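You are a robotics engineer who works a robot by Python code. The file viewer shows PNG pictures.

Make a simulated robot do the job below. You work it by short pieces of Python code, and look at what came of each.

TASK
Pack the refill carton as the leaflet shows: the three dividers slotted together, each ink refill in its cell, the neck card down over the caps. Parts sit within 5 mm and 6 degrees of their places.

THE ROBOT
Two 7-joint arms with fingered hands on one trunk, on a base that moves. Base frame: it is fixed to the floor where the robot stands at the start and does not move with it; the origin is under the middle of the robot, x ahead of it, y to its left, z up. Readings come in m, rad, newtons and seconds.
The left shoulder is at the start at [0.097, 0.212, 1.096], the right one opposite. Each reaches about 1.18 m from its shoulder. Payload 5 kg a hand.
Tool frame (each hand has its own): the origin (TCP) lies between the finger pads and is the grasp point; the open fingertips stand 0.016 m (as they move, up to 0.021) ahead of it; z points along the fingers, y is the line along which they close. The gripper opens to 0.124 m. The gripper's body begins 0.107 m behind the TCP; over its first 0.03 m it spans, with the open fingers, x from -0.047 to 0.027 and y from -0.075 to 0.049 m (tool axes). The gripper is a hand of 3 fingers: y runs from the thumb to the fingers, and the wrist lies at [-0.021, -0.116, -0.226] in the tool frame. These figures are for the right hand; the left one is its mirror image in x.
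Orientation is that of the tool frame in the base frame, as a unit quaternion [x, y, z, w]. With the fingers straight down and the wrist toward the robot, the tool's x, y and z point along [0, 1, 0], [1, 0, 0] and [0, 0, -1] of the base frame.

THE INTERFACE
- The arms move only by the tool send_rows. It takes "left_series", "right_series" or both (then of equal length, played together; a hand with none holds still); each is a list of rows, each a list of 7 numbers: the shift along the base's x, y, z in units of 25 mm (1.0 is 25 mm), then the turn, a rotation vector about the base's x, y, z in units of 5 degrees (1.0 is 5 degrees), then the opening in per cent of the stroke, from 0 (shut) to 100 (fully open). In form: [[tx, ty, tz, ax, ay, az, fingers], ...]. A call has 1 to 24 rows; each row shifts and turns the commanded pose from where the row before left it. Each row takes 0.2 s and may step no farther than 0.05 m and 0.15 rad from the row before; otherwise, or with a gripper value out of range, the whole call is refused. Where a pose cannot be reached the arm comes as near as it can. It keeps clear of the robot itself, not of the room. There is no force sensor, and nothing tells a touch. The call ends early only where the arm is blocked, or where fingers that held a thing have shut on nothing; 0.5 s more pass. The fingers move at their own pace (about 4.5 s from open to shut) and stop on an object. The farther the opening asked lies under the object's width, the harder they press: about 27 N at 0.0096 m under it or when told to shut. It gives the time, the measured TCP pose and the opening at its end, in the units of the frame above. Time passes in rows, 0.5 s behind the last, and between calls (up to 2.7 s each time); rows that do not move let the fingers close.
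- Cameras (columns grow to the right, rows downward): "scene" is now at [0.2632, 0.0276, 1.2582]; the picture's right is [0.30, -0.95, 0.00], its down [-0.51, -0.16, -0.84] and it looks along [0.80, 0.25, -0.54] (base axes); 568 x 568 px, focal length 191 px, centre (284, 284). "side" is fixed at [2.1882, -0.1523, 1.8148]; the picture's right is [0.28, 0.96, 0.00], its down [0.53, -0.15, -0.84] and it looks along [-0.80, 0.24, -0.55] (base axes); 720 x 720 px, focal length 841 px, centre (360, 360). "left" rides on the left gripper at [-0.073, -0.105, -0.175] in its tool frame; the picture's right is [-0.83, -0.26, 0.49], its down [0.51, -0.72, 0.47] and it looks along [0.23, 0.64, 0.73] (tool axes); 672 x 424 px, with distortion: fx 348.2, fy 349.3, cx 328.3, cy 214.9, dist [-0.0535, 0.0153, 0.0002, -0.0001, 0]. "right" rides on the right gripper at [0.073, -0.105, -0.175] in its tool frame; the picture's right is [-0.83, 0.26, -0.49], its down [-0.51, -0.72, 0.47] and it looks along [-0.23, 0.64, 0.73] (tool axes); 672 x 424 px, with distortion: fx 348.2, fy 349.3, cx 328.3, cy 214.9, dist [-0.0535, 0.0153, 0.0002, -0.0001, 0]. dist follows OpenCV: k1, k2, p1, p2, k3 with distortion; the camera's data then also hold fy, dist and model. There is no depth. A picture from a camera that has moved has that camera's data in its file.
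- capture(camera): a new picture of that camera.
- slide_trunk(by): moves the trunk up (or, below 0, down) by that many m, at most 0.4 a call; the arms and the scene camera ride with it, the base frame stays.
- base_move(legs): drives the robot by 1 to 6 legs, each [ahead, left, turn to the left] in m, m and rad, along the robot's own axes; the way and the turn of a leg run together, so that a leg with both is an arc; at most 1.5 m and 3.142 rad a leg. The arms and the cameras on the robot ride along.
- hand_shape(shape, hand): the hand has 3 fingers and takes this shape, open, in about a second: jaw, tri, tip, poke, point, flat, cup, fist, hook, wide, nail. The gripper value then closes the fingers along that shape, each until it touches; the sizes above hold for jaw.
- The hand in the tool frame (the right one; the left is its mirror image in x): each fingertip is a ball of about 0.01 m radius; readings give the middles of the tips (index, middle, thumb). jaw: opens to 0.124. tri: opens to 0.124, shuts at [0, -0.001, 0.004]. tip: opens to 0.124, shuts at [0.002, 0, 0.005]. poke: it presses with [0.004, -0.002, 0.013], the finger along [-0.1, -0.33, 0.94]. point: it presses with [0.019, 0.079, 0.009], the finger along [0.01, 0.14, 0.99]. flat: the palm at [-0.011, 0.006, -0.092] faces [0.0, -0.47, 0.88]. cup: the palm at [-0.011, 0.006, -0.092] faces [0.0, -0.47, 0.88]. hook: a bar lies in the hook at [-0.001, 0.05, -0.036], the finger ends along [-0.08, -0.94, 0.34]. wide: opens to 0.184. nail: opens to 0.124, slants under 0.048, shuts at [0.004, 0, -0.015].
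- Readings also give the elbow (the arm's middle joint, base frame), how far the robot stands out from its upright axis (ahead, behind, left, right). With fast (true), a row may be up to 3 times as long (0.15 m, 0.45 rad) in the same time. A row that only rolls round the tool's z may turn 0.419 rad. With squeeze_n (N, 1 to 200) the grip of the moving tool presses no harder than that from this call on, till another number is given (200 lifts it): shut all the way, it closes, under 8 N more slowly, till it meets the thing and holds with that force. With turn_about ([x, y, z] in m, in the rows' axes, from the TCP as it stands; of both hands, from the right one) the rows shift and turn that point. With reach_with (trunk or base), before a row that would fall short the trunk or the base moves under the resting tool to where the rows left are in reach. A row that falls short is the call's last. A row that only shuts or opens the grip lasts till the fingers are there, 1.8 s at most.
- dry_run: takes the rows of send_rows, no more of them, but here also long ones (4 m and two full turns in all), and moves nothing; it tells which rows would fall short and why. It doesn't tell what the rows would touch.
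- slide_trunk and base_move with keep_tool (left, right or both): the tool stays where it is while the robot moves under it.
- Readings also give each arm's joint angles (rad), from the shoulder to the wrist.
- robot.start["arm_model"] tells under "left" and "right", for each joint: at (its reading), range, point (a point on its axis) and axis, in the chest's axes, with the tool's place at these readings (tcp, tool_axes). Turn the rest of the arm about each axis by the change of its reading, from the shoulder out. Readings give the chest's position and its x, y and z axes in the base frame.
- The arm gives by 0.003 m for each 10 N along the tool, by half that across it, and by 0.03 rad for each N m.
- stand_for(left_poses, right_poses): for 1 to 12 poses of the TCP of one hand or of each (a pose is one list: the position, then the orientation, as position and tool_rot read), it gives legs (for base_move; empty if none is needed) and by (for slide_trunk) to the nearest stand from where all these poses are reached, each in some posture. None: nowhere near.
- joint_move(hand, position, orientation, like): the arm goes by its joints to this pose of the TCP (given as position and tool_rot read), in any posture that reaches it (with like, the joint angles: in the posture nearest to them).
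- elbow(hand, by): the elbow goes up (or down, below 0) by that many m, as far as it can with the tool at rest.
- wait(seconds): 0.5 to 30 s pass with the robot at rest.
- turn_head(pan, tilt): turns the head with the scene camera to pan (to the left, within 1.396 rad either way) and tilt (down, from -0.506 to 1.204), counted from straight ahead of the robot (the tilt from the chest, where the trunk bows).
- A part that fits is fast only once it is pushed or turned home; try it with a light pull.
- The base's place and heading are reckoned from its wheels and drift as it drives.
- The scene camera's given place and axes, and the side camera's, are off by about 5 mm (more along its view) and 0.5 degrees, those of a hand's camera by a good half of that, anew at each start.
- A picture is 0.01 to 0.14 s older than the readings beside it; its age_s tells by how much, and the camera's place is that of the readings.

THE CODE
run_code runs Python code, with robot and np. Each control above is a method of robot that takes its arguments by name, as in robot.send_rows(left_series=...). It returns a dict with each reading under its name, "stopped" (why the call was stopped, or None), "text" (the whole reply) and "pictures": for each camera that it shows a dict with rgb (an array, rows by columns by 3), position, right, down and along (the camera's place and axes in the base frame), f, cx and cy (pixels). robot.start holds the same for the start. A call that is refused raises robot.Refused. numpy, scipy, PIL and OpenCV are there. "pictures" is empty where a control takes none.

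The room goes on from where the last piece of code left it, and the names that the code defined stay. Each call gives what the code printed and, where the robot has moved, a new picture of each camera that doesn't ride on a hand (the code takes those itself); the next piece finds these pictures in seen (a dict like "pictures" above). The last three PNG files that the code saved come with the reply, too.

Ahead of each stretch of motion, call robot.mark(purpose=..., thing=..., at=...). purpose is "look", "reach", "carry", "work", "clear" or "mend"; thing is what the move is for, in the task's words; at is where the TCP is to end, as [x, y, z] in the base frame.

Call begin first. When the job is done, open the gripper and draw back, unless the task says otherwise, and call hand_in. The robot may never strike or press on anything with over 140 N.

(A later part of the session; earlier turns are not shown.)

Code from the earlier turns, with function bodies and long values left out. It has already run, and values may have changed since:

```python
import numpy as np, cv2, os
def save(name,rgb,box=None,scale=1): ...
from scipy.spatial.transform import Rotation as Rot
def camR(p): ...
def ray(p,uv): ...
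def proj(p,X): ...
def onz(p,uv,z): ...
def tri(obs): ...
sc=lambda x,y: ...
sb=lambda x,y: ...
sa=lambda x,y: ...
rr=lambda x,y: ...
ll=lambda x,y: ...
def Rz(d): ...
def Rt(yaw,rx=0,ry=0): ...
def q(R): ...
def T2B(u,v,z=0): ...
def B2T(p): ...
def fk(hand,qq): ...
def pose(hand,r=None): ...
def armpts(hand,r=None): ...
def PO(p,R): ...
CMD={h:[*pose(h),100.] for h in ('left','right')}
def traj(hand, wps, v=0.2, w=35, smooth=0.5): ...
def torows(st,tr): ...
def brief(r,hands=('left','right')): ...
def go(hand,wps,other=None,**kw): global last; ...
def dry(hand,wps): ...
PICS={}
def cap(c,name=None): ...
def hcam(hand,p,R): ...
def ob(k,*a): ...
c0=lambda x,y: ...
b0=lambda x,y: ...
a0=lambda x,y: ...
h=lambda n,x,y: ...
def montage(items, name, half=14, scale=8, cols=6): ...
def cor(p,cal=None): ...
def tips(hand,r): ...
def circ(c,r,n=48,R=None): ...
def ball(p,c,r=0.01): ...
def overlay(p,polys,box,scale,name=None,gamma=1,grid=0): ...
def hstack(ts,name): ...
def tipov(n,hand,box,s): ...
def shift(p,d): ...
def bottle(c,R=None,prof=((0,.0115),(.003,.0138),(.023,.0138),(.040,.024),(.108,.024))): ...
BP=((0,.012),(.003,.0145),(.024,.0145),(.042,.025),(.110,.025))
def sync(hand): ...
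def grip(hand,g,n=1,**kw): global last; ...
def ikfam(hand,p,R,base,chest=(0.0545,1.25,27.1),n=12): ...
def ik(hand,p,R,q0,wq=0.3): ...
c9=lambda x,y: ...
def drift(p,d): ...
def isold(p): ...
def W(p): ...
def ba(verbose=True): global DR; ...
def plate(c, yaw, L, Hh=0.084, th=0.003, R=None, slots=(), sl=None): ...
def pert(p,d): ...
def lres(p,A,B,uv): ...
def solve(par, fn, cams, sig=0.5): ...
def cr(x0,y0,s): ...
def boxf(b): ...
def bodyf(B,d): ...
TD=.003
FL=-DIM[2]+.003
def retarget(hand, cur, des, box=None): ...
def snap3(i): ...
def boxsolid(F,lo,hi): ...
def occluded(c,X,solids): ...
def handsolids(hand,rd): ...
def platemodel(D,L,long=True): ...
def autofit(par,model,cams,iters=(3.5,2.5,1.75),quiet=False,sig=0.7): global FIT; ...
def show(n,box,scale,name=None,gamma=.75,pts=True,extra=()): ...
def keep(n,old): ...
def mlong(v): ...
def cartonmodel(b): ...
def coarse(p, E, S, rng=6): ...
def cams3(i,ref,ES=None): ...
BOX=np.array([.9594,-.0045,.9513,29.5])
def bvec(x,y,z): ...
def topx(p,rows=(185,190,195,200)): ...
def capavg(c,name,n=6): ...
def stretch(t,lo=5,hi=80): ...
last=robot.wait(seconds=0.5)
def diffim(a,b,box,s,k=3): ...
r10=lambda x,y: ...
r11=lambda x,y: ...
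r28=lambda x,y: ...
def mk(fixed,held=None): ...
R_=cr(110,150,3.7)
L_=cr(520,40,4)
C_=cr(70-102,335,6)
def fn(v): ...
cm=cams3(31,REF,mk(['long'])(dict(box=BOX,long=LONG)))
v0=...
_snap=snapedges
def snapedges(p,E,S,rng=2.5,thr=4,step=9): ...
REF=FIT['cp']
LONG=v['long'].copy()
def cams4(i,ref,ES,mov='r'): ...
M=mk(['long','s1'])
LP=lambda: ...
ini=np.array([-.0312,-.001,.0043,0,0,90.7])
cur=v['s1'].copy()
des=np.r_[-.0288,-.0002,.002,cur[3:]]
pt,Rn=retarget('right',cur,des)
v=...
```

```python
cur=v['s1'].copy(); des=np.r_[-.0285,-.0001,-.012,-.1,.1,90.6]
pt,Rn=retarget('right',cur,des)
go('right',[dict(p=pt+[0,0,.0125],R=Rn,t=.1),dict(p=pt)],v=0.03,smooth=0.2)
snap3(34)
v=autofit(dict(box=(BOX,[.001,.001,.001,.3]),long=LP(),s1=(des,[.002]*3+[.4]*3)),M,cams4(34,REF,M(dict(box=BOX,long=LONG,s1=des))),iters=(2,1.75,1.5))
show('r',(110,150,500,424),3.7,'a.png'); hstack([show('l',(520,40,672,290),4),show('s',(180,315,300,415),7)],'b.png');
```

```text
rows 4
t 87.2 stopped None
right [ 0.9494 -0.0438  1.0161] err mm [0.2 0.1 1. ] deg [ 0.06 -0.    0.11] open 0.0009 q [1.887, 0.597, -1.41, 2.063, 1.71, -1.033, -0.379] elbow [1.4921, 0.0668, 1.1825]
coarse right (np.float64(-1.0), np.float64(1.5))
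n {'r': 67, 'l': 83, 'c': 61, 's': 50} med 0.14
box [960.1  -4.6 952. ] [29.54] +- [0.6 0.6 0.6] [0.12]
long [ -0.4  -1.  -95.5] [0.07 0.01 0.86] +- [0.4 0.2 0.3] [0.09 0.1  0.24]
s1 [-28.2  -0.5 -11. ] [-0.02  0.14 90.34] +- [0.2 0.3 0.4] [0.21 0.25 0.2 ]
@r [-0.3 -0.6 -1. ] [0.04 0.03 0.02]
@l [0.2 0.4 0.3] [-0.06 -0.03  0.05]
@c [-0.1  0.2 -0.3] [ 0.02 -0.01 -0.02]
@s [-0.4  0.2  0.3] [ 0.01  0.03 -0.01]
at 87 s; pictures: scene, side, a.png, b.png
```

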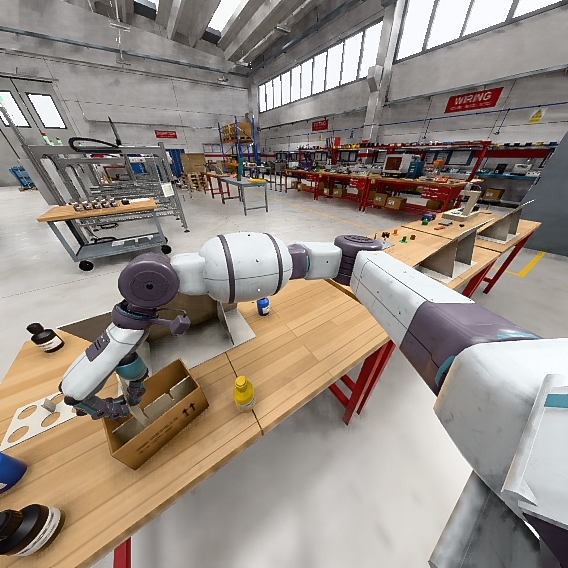

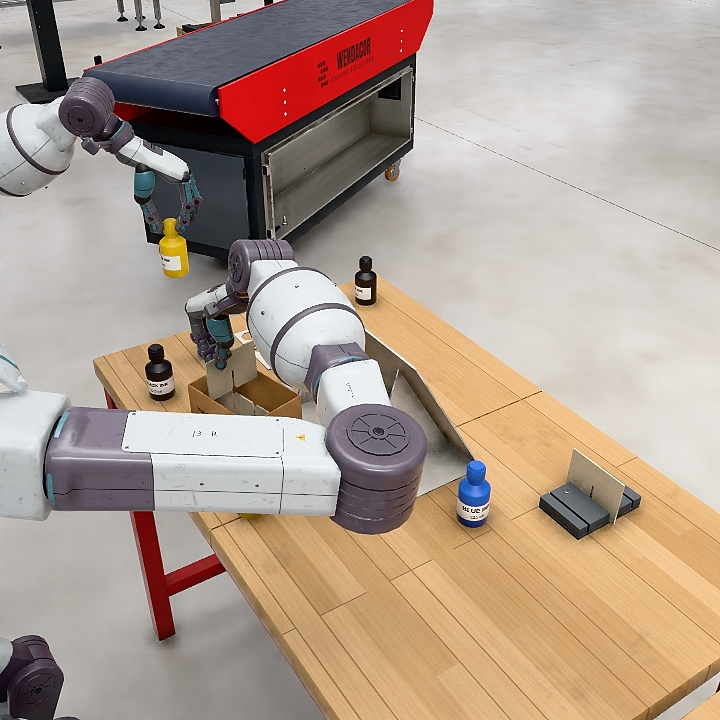

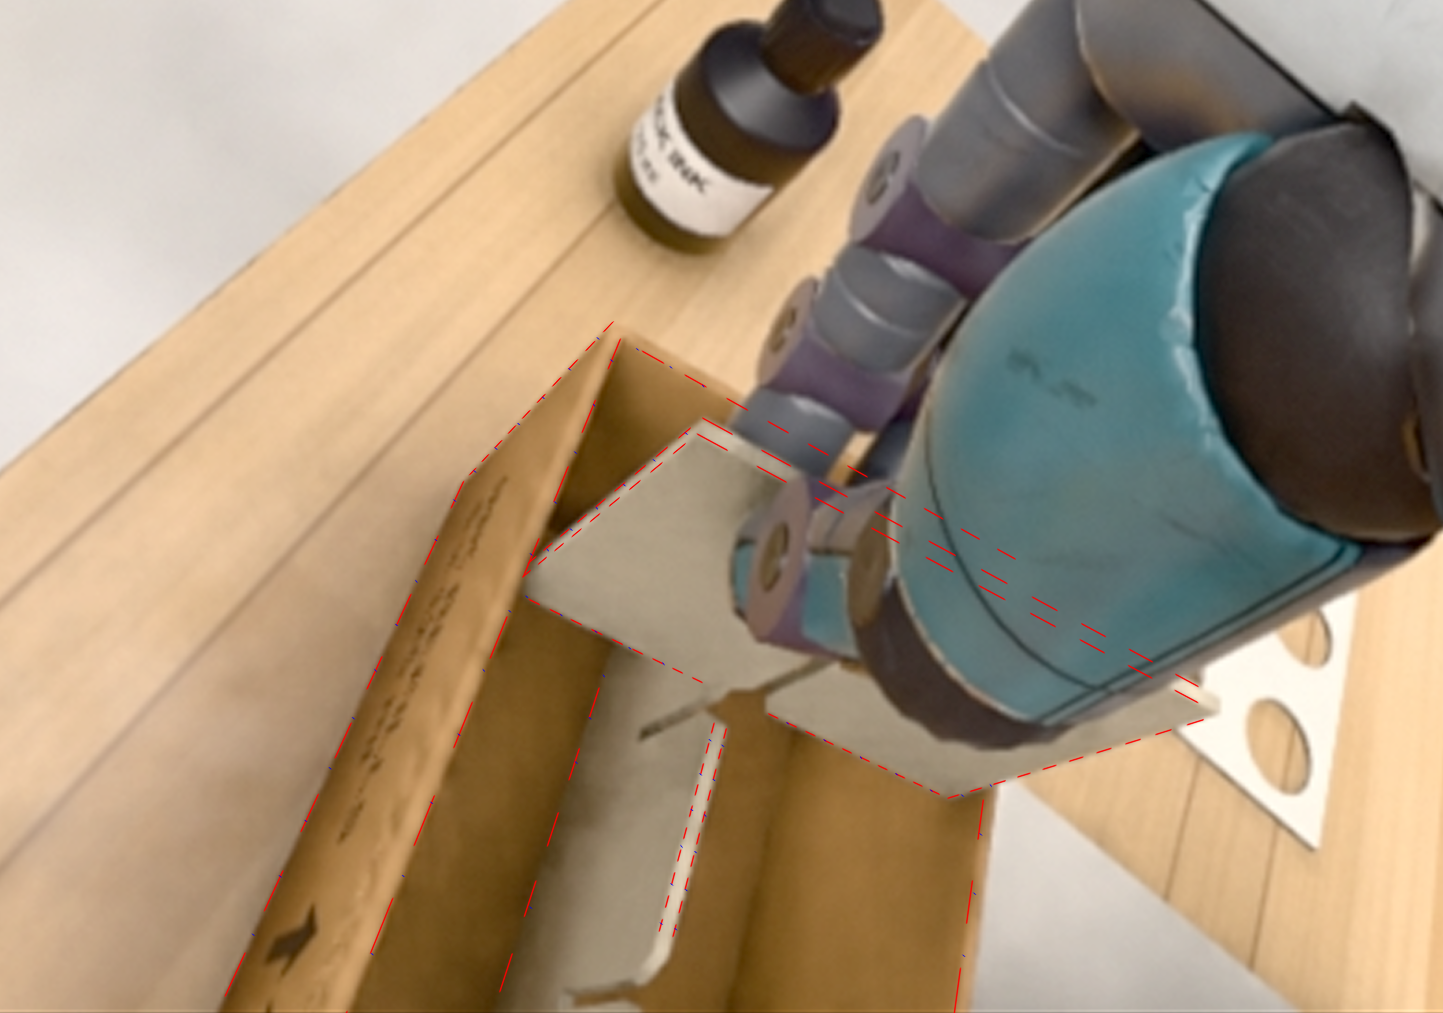

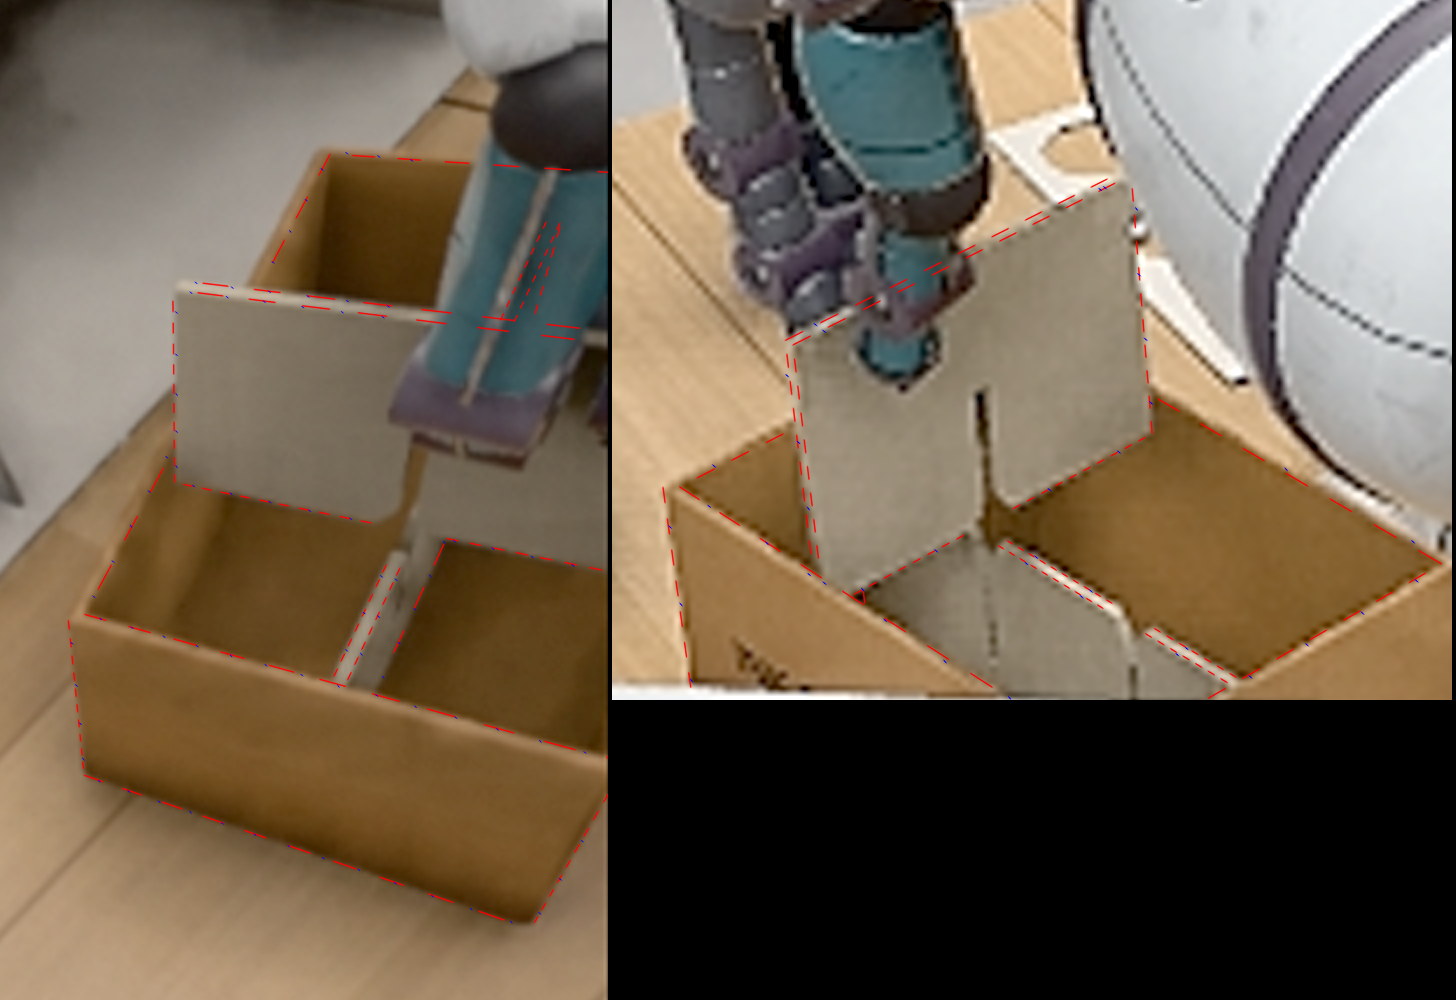

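```python
robot.mark(purpose="work",thing="first short divider into the long divider's slot",at=(CMD['right'][0]+[0,0,-.0845]).tolist())
go('right',[dict(p=CMD['right'][0]+bvec(-.0004,0,-.055))],v=0.04,smooth=0.2)
snap3(35); des=np.r_[-.0286,-.0005,-.066,0,0,90.3]
v=autofit(dict(box=(BOX,[.001,.001,.001,.3]),long=(LONG,[.001,.001,.0003,.5,.1,.5]),s1=(des,[.002]*3+[.4]*3)),M,cams4(35,REF,M(dict(box=BOX,long=LONG,s1=des))),iters=(2,1.75,1.5))
def inbox(X): return (np.array(X)-BOX[:3])@Rz(BOX[3])
print(inbox(tips('right',last)))
show('r',(130,120,500,424),3.7,'a.png'); hstack([show('l',(520,40,672,290),4),show('c',(70,335,220,480),6)],'b.png');
```

```text
rows 8
t 89.2 stopped None
right [ 0.9495 -0.0435  0.9617] err mm [0.7 0.6 1.6] deg [ 0.06 -0.    0.11] open 0.0009 q [1.824, 0.597, -1.459, 2.051, 1.639, -0.986, -0.408] elbow [1.4942, 0.0592, 1.1577]
coarse right (np.float64(-1.0), np.float64(4.0))
n {'r': 47, 'l': 77, 'c': 39, 's': 29} med 0.17
box [959.9  -4.5 951.9] [29.5] +- [0.6 0.6 0.6] [0.12]
long [ -0.7  -0.6 -95.5] [-0.09  0.01  0.7 ] +- [0.7 0.6 0.3] [0.42 0.1  0.43]
s1 [-28.6   0.6 -65.2] [-0.2   0.15 90.24] +- [0.3 0.4 0.5] [0.24 0.28 0.22]
@r [-0.6 -0.6 -0.8] [0.05 0.08 0.02]
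@l [0.4 0.2 0.1] [-0.03  0.01  0.02]
@c [ 0.1  0.1 -0.3] [ 0.01 -0.01 -0.04]
@s [-0.3  0.2  0.4] [ 0.01  0.03 -0.01]
[[-0.0364 -0.0368  0.0054]
 [-0.0368 -0.0138  0.0063]
 [-0.0187 -0.029   0.0068]]
at 89 s; pictures: scene, side, a.png, b.png
```

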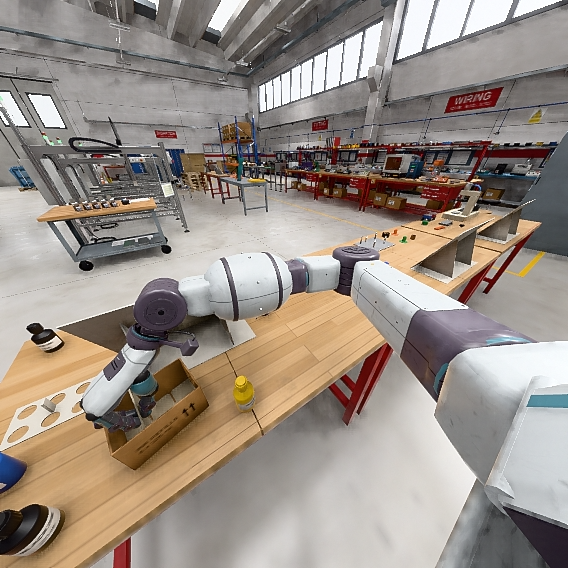

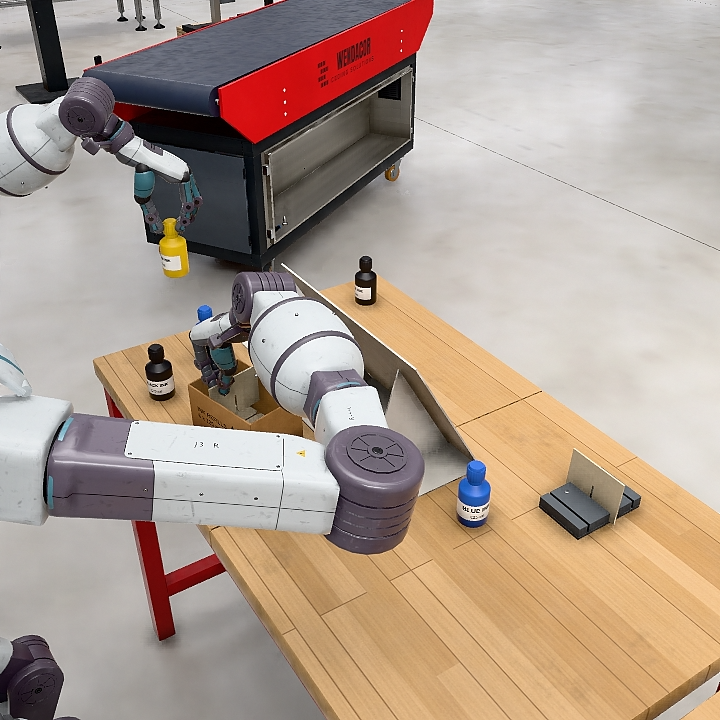

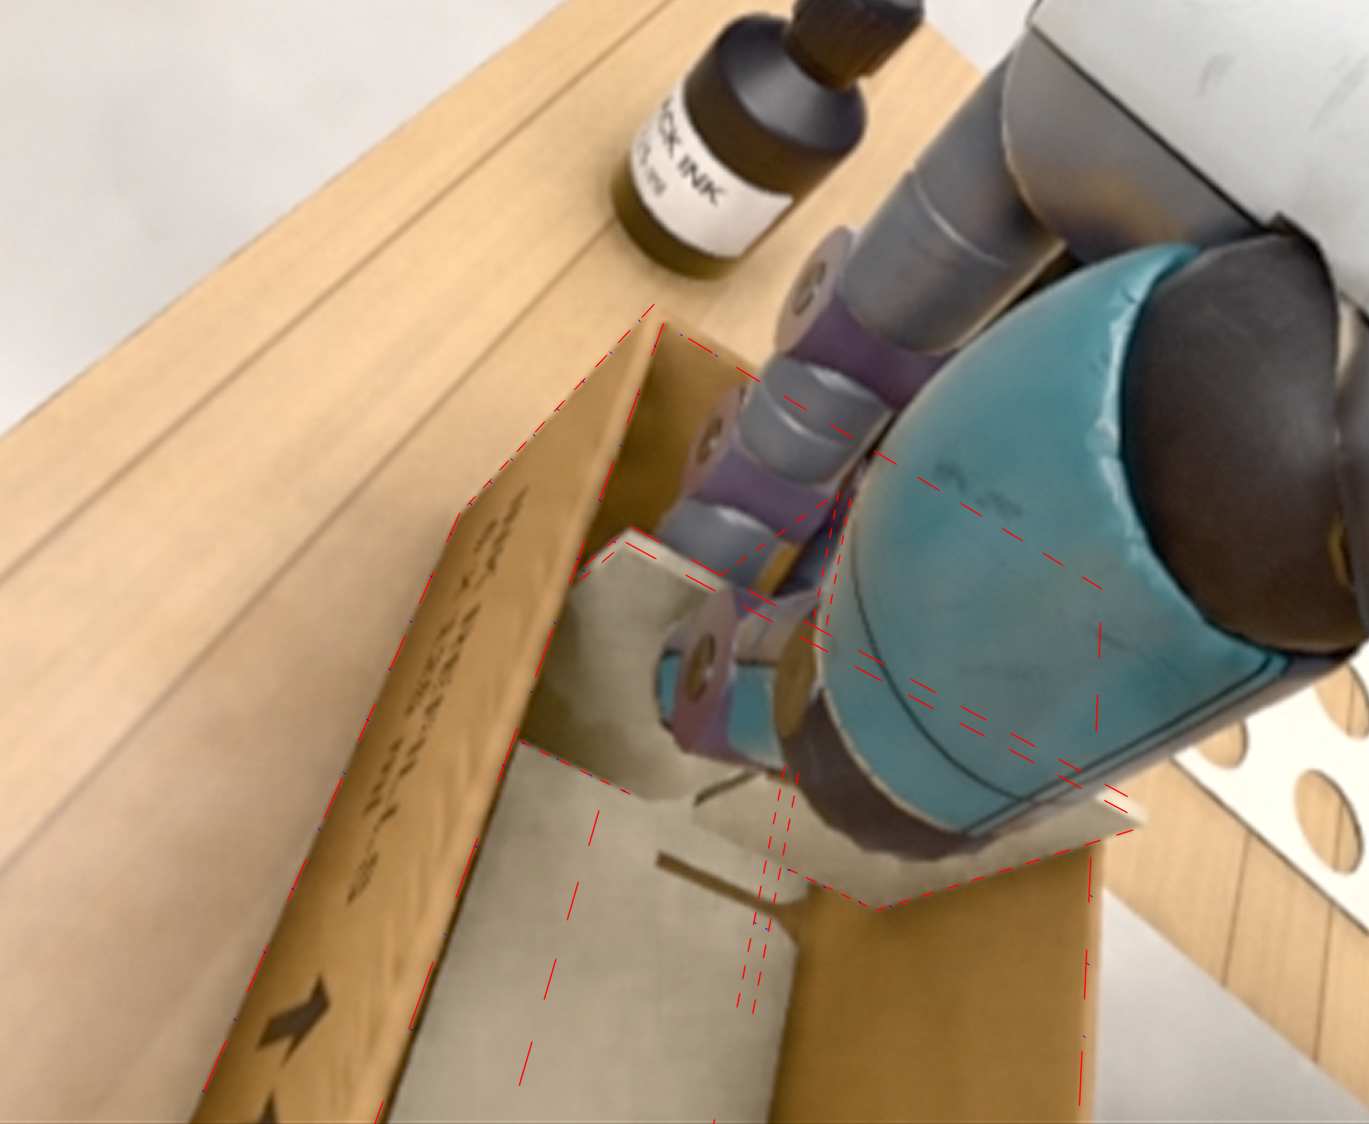

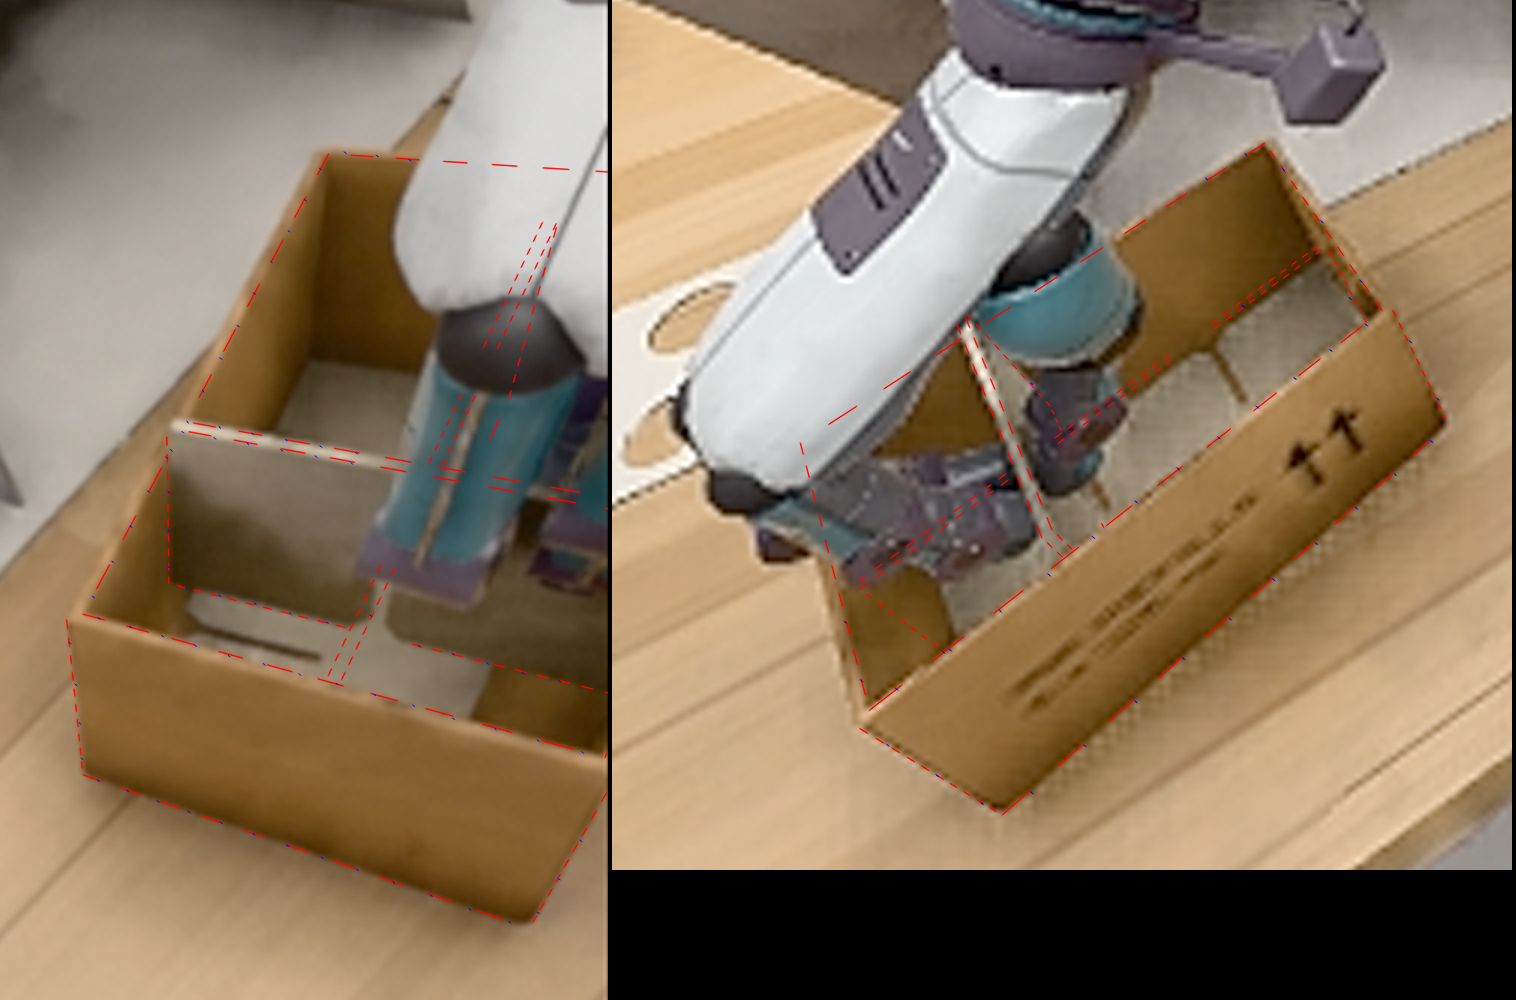

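```python
S1REF=(CMD['right'][0].copy(),CMD['right'][1].copy(),np.r_[-.0286,.0002,-.0655,-.1,.15,90.3],BOX.copy())
wait_p=T2B(.72,.10,1.10)
robot.mark(purpose="mend",thing="first short divider out of the carton; yellow ink refill set down to free the hand",at=wait_p.tolist())
p0=CMD['right'][0].copy()
print(B2T(CMD['left'][0]),CMD['left'][2])
YL=86.4
Y2=T2B(.085,.095,.9565)
go('right',[dict(p=p0+[0,0,.08],v=.1),dict(p=p0+[0.01,0,.125]),dict(p=wait_p)],other=[dict(p=Y2+[0,0,.13],R=Rt(YL)),dict(p=Y2+[0,0,.03],v=.12),dict(p=Y2+[0,0,.006],v=.05)],v=.2,smooth=.4)
snap3(36)
hstack([overlay(W('l36'),bottle([Y2[0]-.005,Y2[1],.961],prof=BP),(290,220,440,370),4),overlay(W('s36'),bottle([Y2[0]-.005,Y2[1],.961],prof=BP),(100,280,320,470),4)],'a.png')
overlay(PICS['c36'],[],(70,335,220,480),6,'b.png',gamma=.7);
```

```text
[0.1138 0.1746 1.1527] 0.0
rows 16
t 92.9 stopped None
right [1.2681 0.0233 1.1027] err mm [-0.4  0.4  2.7] deg [0.02 0.16 0.11] open 0.0009 q [1.883, 1.265, -1.197, 2.157, 2.176, -1.318, -0.904] elbow [1.7546, -0.1022, 1.2251]
left [ 0.6582 -0.1593  0.9632] err mm [-1.9 -0.2  0.7] deg [-0.11  0.    0.16] open 0.019 q [0.3, 0.853, 0.482, 2.351, 1.126, -1.562, 0.045] elbow [0.6215, -0.6393, 0.9378]
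at 93 s; pictures: scene, side, a.png, b.png
```

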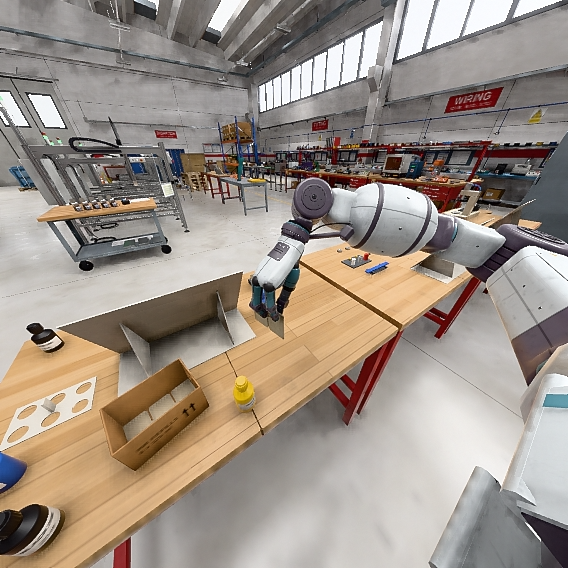

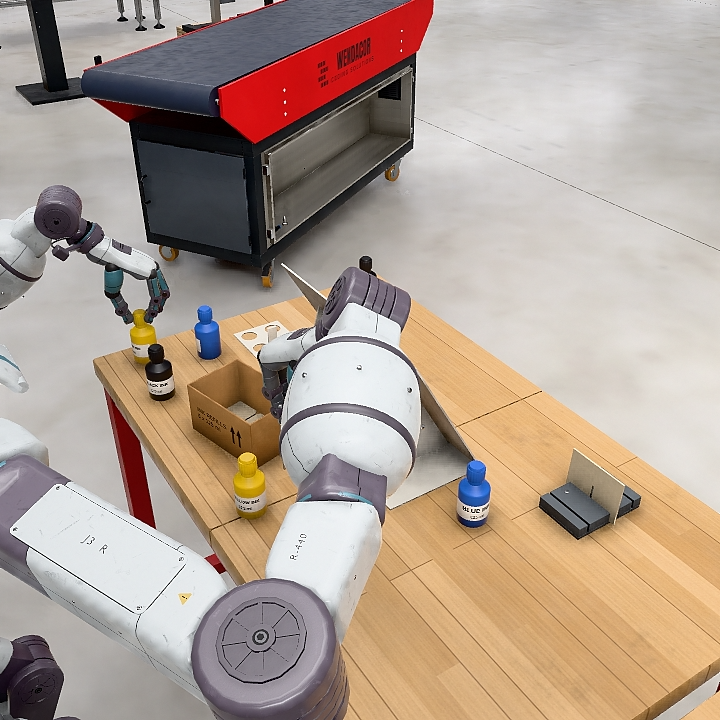

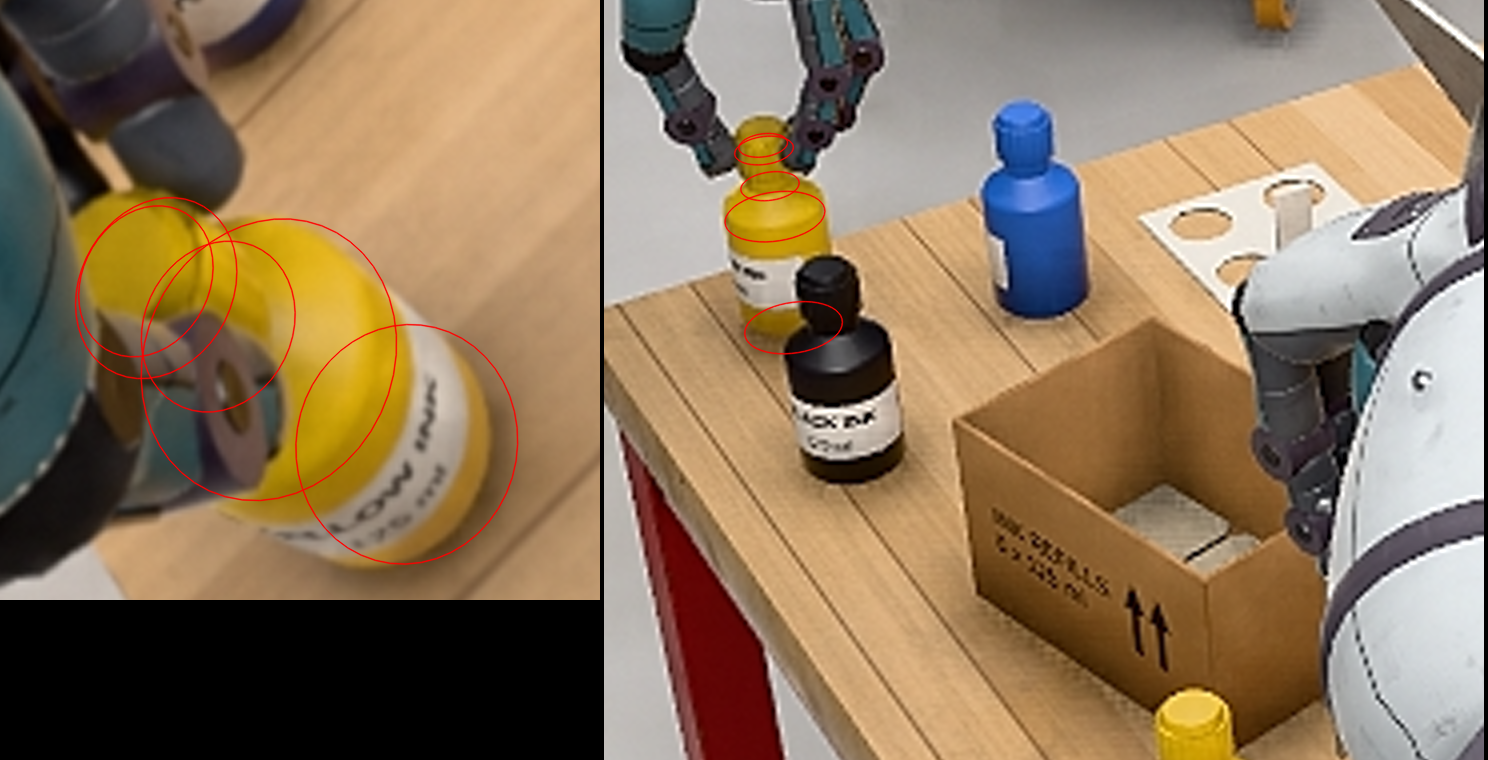

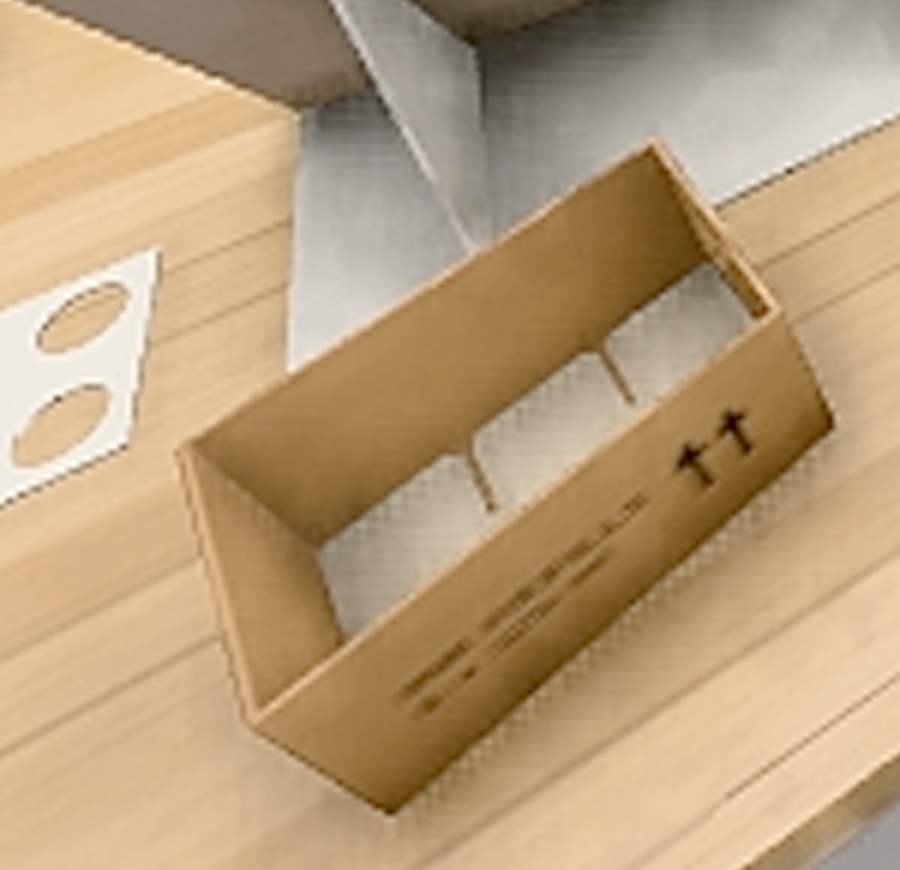

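```python
go('left',[dict(p=CMD['left'][0]+[0,0,-.007])],v=.03,smooth=.2)
grip('left',34)
cap('left','l37'); cap('side','s37')
hstack([overlay(W('l37'),[],(290,220,440,370),4),overlay(W('s37'),[],(100,280,320,470),4)],'a.png')
def Rbx(a): return Rot.from_rotvec(np.radians(a)*bvec(1,0,0)).as_matrix()
def Rby(a): return Rot.from_rotvec(np.radians(a)*bvec(0,1,0)).as_matrix()
RG=Rt(BOX[3]+90)
for j3 in(-1.0,-1.4):
    qq=np.array([1.7,.7,j3,2.2,.9,-1.6,1.0]); print('j3',j3)
    for a,pp,yw in[(0,BOX[:3]+bvec(-.03,.057,-.02),0),(0,T2B(.38,.2,1.0),0),(25,T2B(.38,.2,1.06),-4),(50,T2B(.38,.19,1.13),-8),(75,T2B(.38,.18,1.19),-11),(105,T2B(.38,.17,1.24),-13)]:
        qq[2]=j3; r=ik('left',pp,Rz(yw)@Rbx(a)@RG,qq); qq=r[0].copy(); print(a,*r)
    r=ik('left',BOX[:3]+bvec(-.047,-.017,-.03),Rbx(-20)@Rby(-15)@RG,[1.7,.7,j3,2.2,.9,-1.6,1.0]); print('pinch',*r)
    r=ik('left',BOX[:3]+bvec(-.047,0,-.02),Rby(-15)@RG,[1.7,.7,j3,2.2,.9,-1.6,1.0]); print('hold',*r)
print(Rbx(90)@RG[:,2],Rby(-15)@RG[:,2])
```

```text
rows 3
t 93.9 stopped None
left [ 0.6591 -0.1612  0.9567] err mm [-1.  -2.1  1.2] deg [-0.   -0.    0.05] open 0.019 q [0.288, 0.845, 0.482, 2.351, 1.115, -1.553, 0.037] elbow [0.6235, -0.6401, 0.9342]
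t 95.2 stopped None
left [ 0.6591 -0.1612  0.9567] err mm [-1.  -2.1  1.2] deg [-0.11  0.    0.16] open 0.0404 q [0.288, 0.845, 0.482, 2.351, 1.115, -1.553, 0.037] elbow [0.6237, -0.6447, 0.9362]
[[-0.0077, 0.0312, 0.0045], [0.0165, 0.0303, 0.0051], [-0.0003, -0.0315, 0.0041]]
j3 -1.0
0 [ 1.34  0.75 -1.    2.3   0.54 -1.85  1.35] 0.0 [-0.02 -0.04  1.02] [0.38 0.09 1.16]
0 [ 1.49  0.74 -1.    2.33  0.69 -1.94  1.4 ] 0.0 [-0.02 -0.01  1.06] [0.39 0.08 1.23]
25 [ 1.49  0.76 -1.07  2.51  0.25 -1.93  1.33] 0.91 [-0.02 -0.01  1.06] [0.39 0.   1.22]
50 [ 0.59 -0.4  -0.25  2.51 -0.5  -1.11 -0.14] 15.32 [ 0.48 -0.25  0.81] [ 0.41 -0.01  1.18]
75 [ 0.41 -0.29 -0.21  2.51 -0.24 -0.44 -0.16] 12.62 [ 0.43 -0.33  0.78] [ 0.39 -0.02  1.1 ]
105 [ 1.02  0.84 -1.    2.48  1.66  1.2  -1.6 ] 0.0 [-0.05 -0.14  0.96] [ 0.36 -0.02  1.07]
pinch [ 1.35  0.96 -1.    2.35  1.   -1.56  1.57] 0.0 [-0.09 -0.09  1.07] [0.31 0.08 1.16]
hold [ 1.26  0.97 -1.    2.48  0.58 -1.57  1.58] 0.0 [-0.09 -0.11  1.04] [0.32 0.02 1.14]
j3 -1.4
0 [ 1.69  0.85 -1.4   2.3   0.69 -1.68  1.59] 0.0 [-0.05 -0.01  1.13] [0.38 0.09 1.16]
0 [ 1.85  0.84 -1.4   2.33  0.85 -1.74  1.62] 0.0 [-0.05  0.01  1.18] [0.39 0.08 1.23]
25 [ 1.89  0.84 -1.49  2.51  0.41 -1.82  1.64] 0.91 [-0.05  0.01  1.19] [0.39 0.   1.22]
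50 [ 1.6   0.76 -1.31  2.51 -0.24 -1.83  1.35] 15.34 [-0.02  0.    1.09] [ 0.41 -0.01  1.18]
75 [ 0.41 -0.29 -0.21  2.51 -0.25 -0.44 -0.15] 12.62 [ 0.43 -0.33  0.78] [ 0.39 -0.02  1.1 ]
105 [ 1.39  0.93 -1.4   2.48  1.72  1.47 -1.56] 0.0 [-0.08 -0.08  1.05] [ 0.36 -0.02  1.07]
pinch [ 1.7   1.04 -1.4   2.35  1.06 -1.38  1.68] 0.0 [-0.11 -0.08  1.15] [0.31 0.08 1.16]
hold [ 1.62  1.04 -1.4   2.48  0.62 -1.44  1.76] 0.0 [-0.11 -0.09  1.13] [0.32 0.02 1.14]
[-0.4924  0.8704 -0.    ] [ 0.2253  0.1274 -0.9659]
at 95 s; pictures: scene, side, a.png
```

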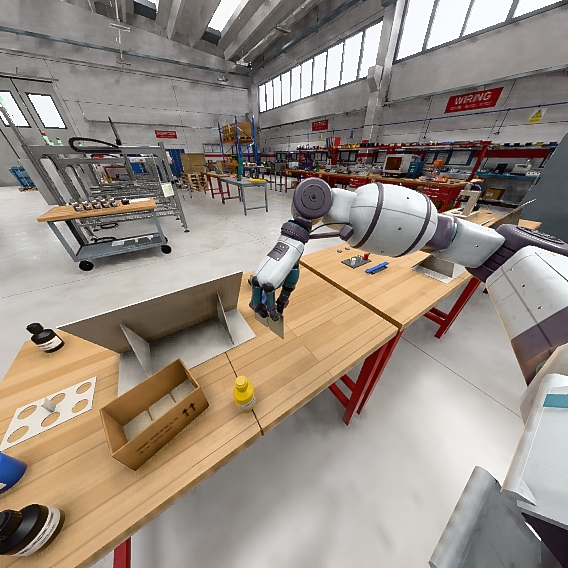

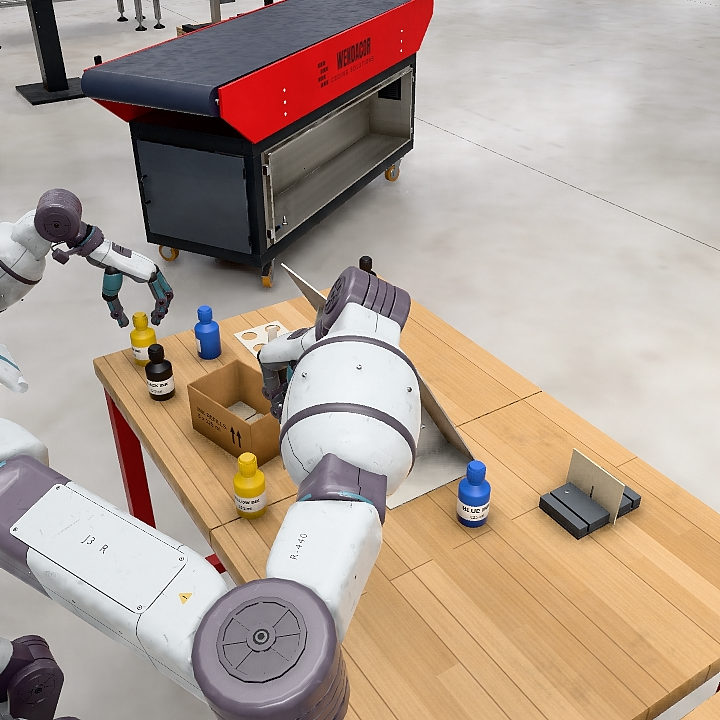

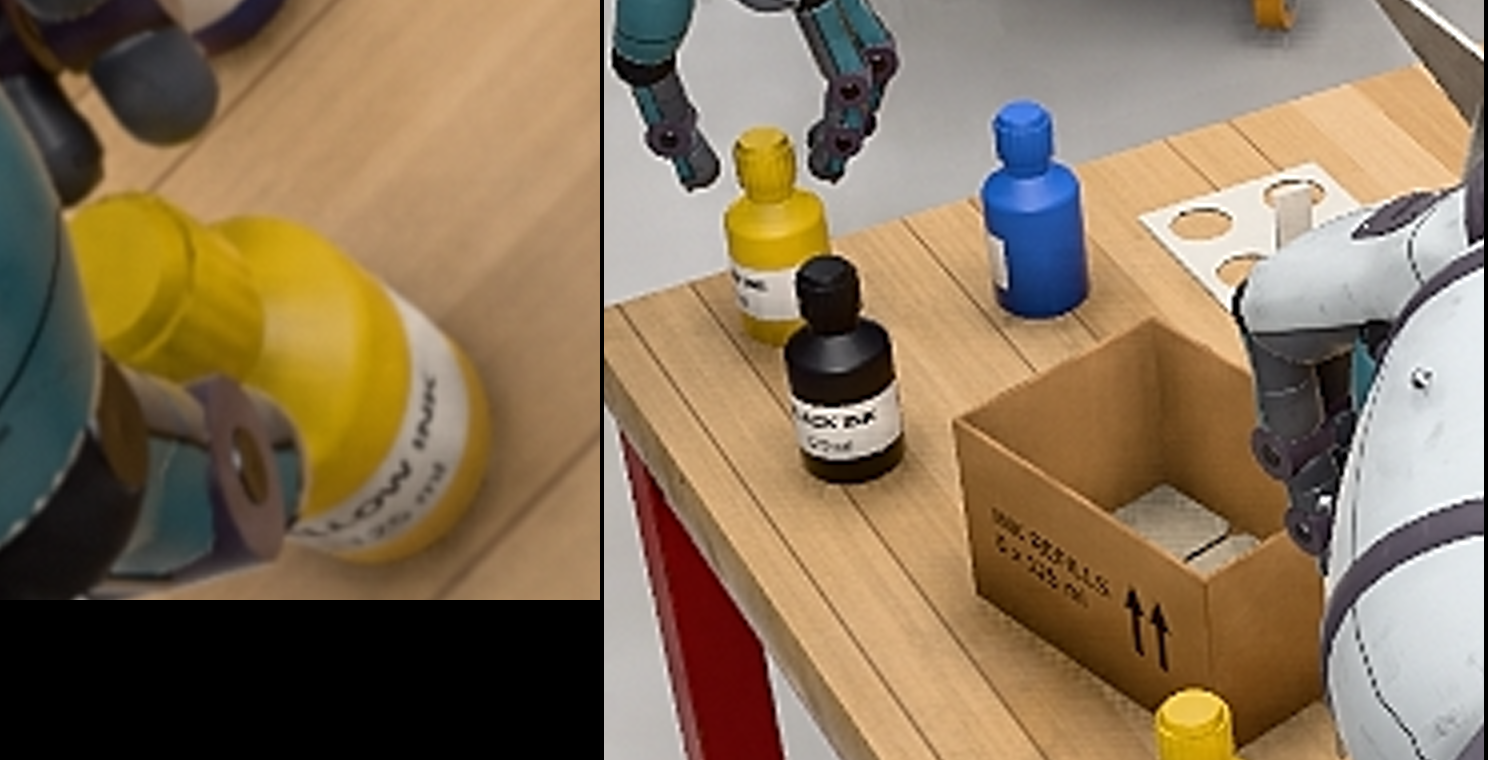

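```python
GW=BOX[:3]+bvec(-.03,.057,-.02)
robot.mark(purpose="mend",thing="carton, to roll the fallen long divider upright",at=GW.tolist())
go('left',[dict(p=CMD['left'][0]+[0,0,.04],v=.1),dict(p=T2B(.12,.22,1.06),R=Rt(100),g=22)],v=.2,smooth=.4)
last=robot.elbow(hand='left',by=0.2); brief(last,['left'])
b0_=np.array(last['robot x, y, heading'])
last=robot.base_move(legs=[[-0.08,0,0]]); print(last['text'])
b1_=np.array(last['robot x, y, heading'])
def ride(b0,b1):
    A=Rz(np.degrees(b1[2]-b0[2]))
    for h_ in CMD:
        CMD[h_][0]=np.r_[b1[:2],0]+A@(CMD[h_][0]-np.r_[b0[:2],0]); CMD[h_][1]=A@CMD[h_][1]
ride(b0_,b1_); brief(last)
snap3(38)
save('l.png',PICS['l38']['rgb'],scale=2);save('r.png',PICS['r38']['rgb'],scale=2)
```

```text
rows 8
t 97.3 stopped None
left [ 0.6581 -0.0318  1.0593] err mm [-0.8 -2.5 -0.7] deg [ 0.12 -0.1  -0.24] open 0.0279 q [0.918, 0.984, -0.035, 2.194, 1.016, -1.67, 0.449] elbow [0.547, -0.4865, 1.018]
t 99.8 stopped None
left [ 0.658  -0.0333  1.0587] err mm [-0.9 -4.  -1.3] deg [ 0.11  0.01 -0.24] open 0.0259 q [1.587, 1.431, -0.97, 2.196, 1.213, -1.204, 0.677] elbow [0.4905, -0.5549, 1.2157]
t: 101.6
left_position: [0.6805, -0.1072, 1.0588]
left_tool_rot: [-0.085, 0.996, 0.001, 0.0]
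left_opening: 0.0259
left_shape: jaw
left_fingertips: [[-0.0095, 0.0229, 0.0059], [0.0162, 0.0244, 0.0049], [-0.0005, -0.0245, 0.0043]]
left_joint angles: [1.585, 1.431, -0.969, 2.196, 1.213, -1.204, 0.677]
left_elbow: [0.5148, -0.6316, 1.2137]
right_position: [1.2902, -0.0527, 1.102]
right_tool_rot: [0.857, -0.514, -0.023, 0.014]
right_opening: 0.0009
right_shape: jaw
right_fingertips: [[0.0081, 0.0081, 0.0052], [-0.0149, 0.0091, 0.0049], [-0.0002, -0.0093, 0.0032]]
right_joint angles: [1.888, 1.264, -1.194, 2.157, 2.176, -1.321, -0.899]
right_elbow: [1.7792, -0.1765, 1.2234]
trunk travel left (down, up): [-0.434, 0.13]
robot x, y, heading: [1.2156, -0.604, 1.86]
stands out: [0.699, 0.26, 0.767, 0.744]
chest position: [1.202, -0.5468, 1.2493]
chest axes: [[-0.2505, 0.8531, -0.4577], [-0.9595, -0.2817, 0.0], [-0.1289, 0.4391, 0.8891]]
head pan, tilt: [-0.599, 0.602]
t 101.6 stopped None
left [ 0.6805 -0.1072  1.0588] err mm [ 2.1  9.7 -1.2] deg [ 0.11  0.01 -0.47] open 0.0259 q [1.585, 1.431, -0.969, 2.196, 1.213, -1.204, 0.677] elbow [0.5148, -0.6316, 1.2137]
right [ 1.2902 -0.0527  1.102 ] err mm [2.4 9.6 2. ] deg [ 0.06 -0.   -0.12] open 0.0009 q [1.888, 1.264, -1.194, 2.157, 2.176, -1.321, -0.899] elbow [1.7792, -0.1765, 1.2234]
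at 102 s; pictures: scene, side, l.png, r.png
```

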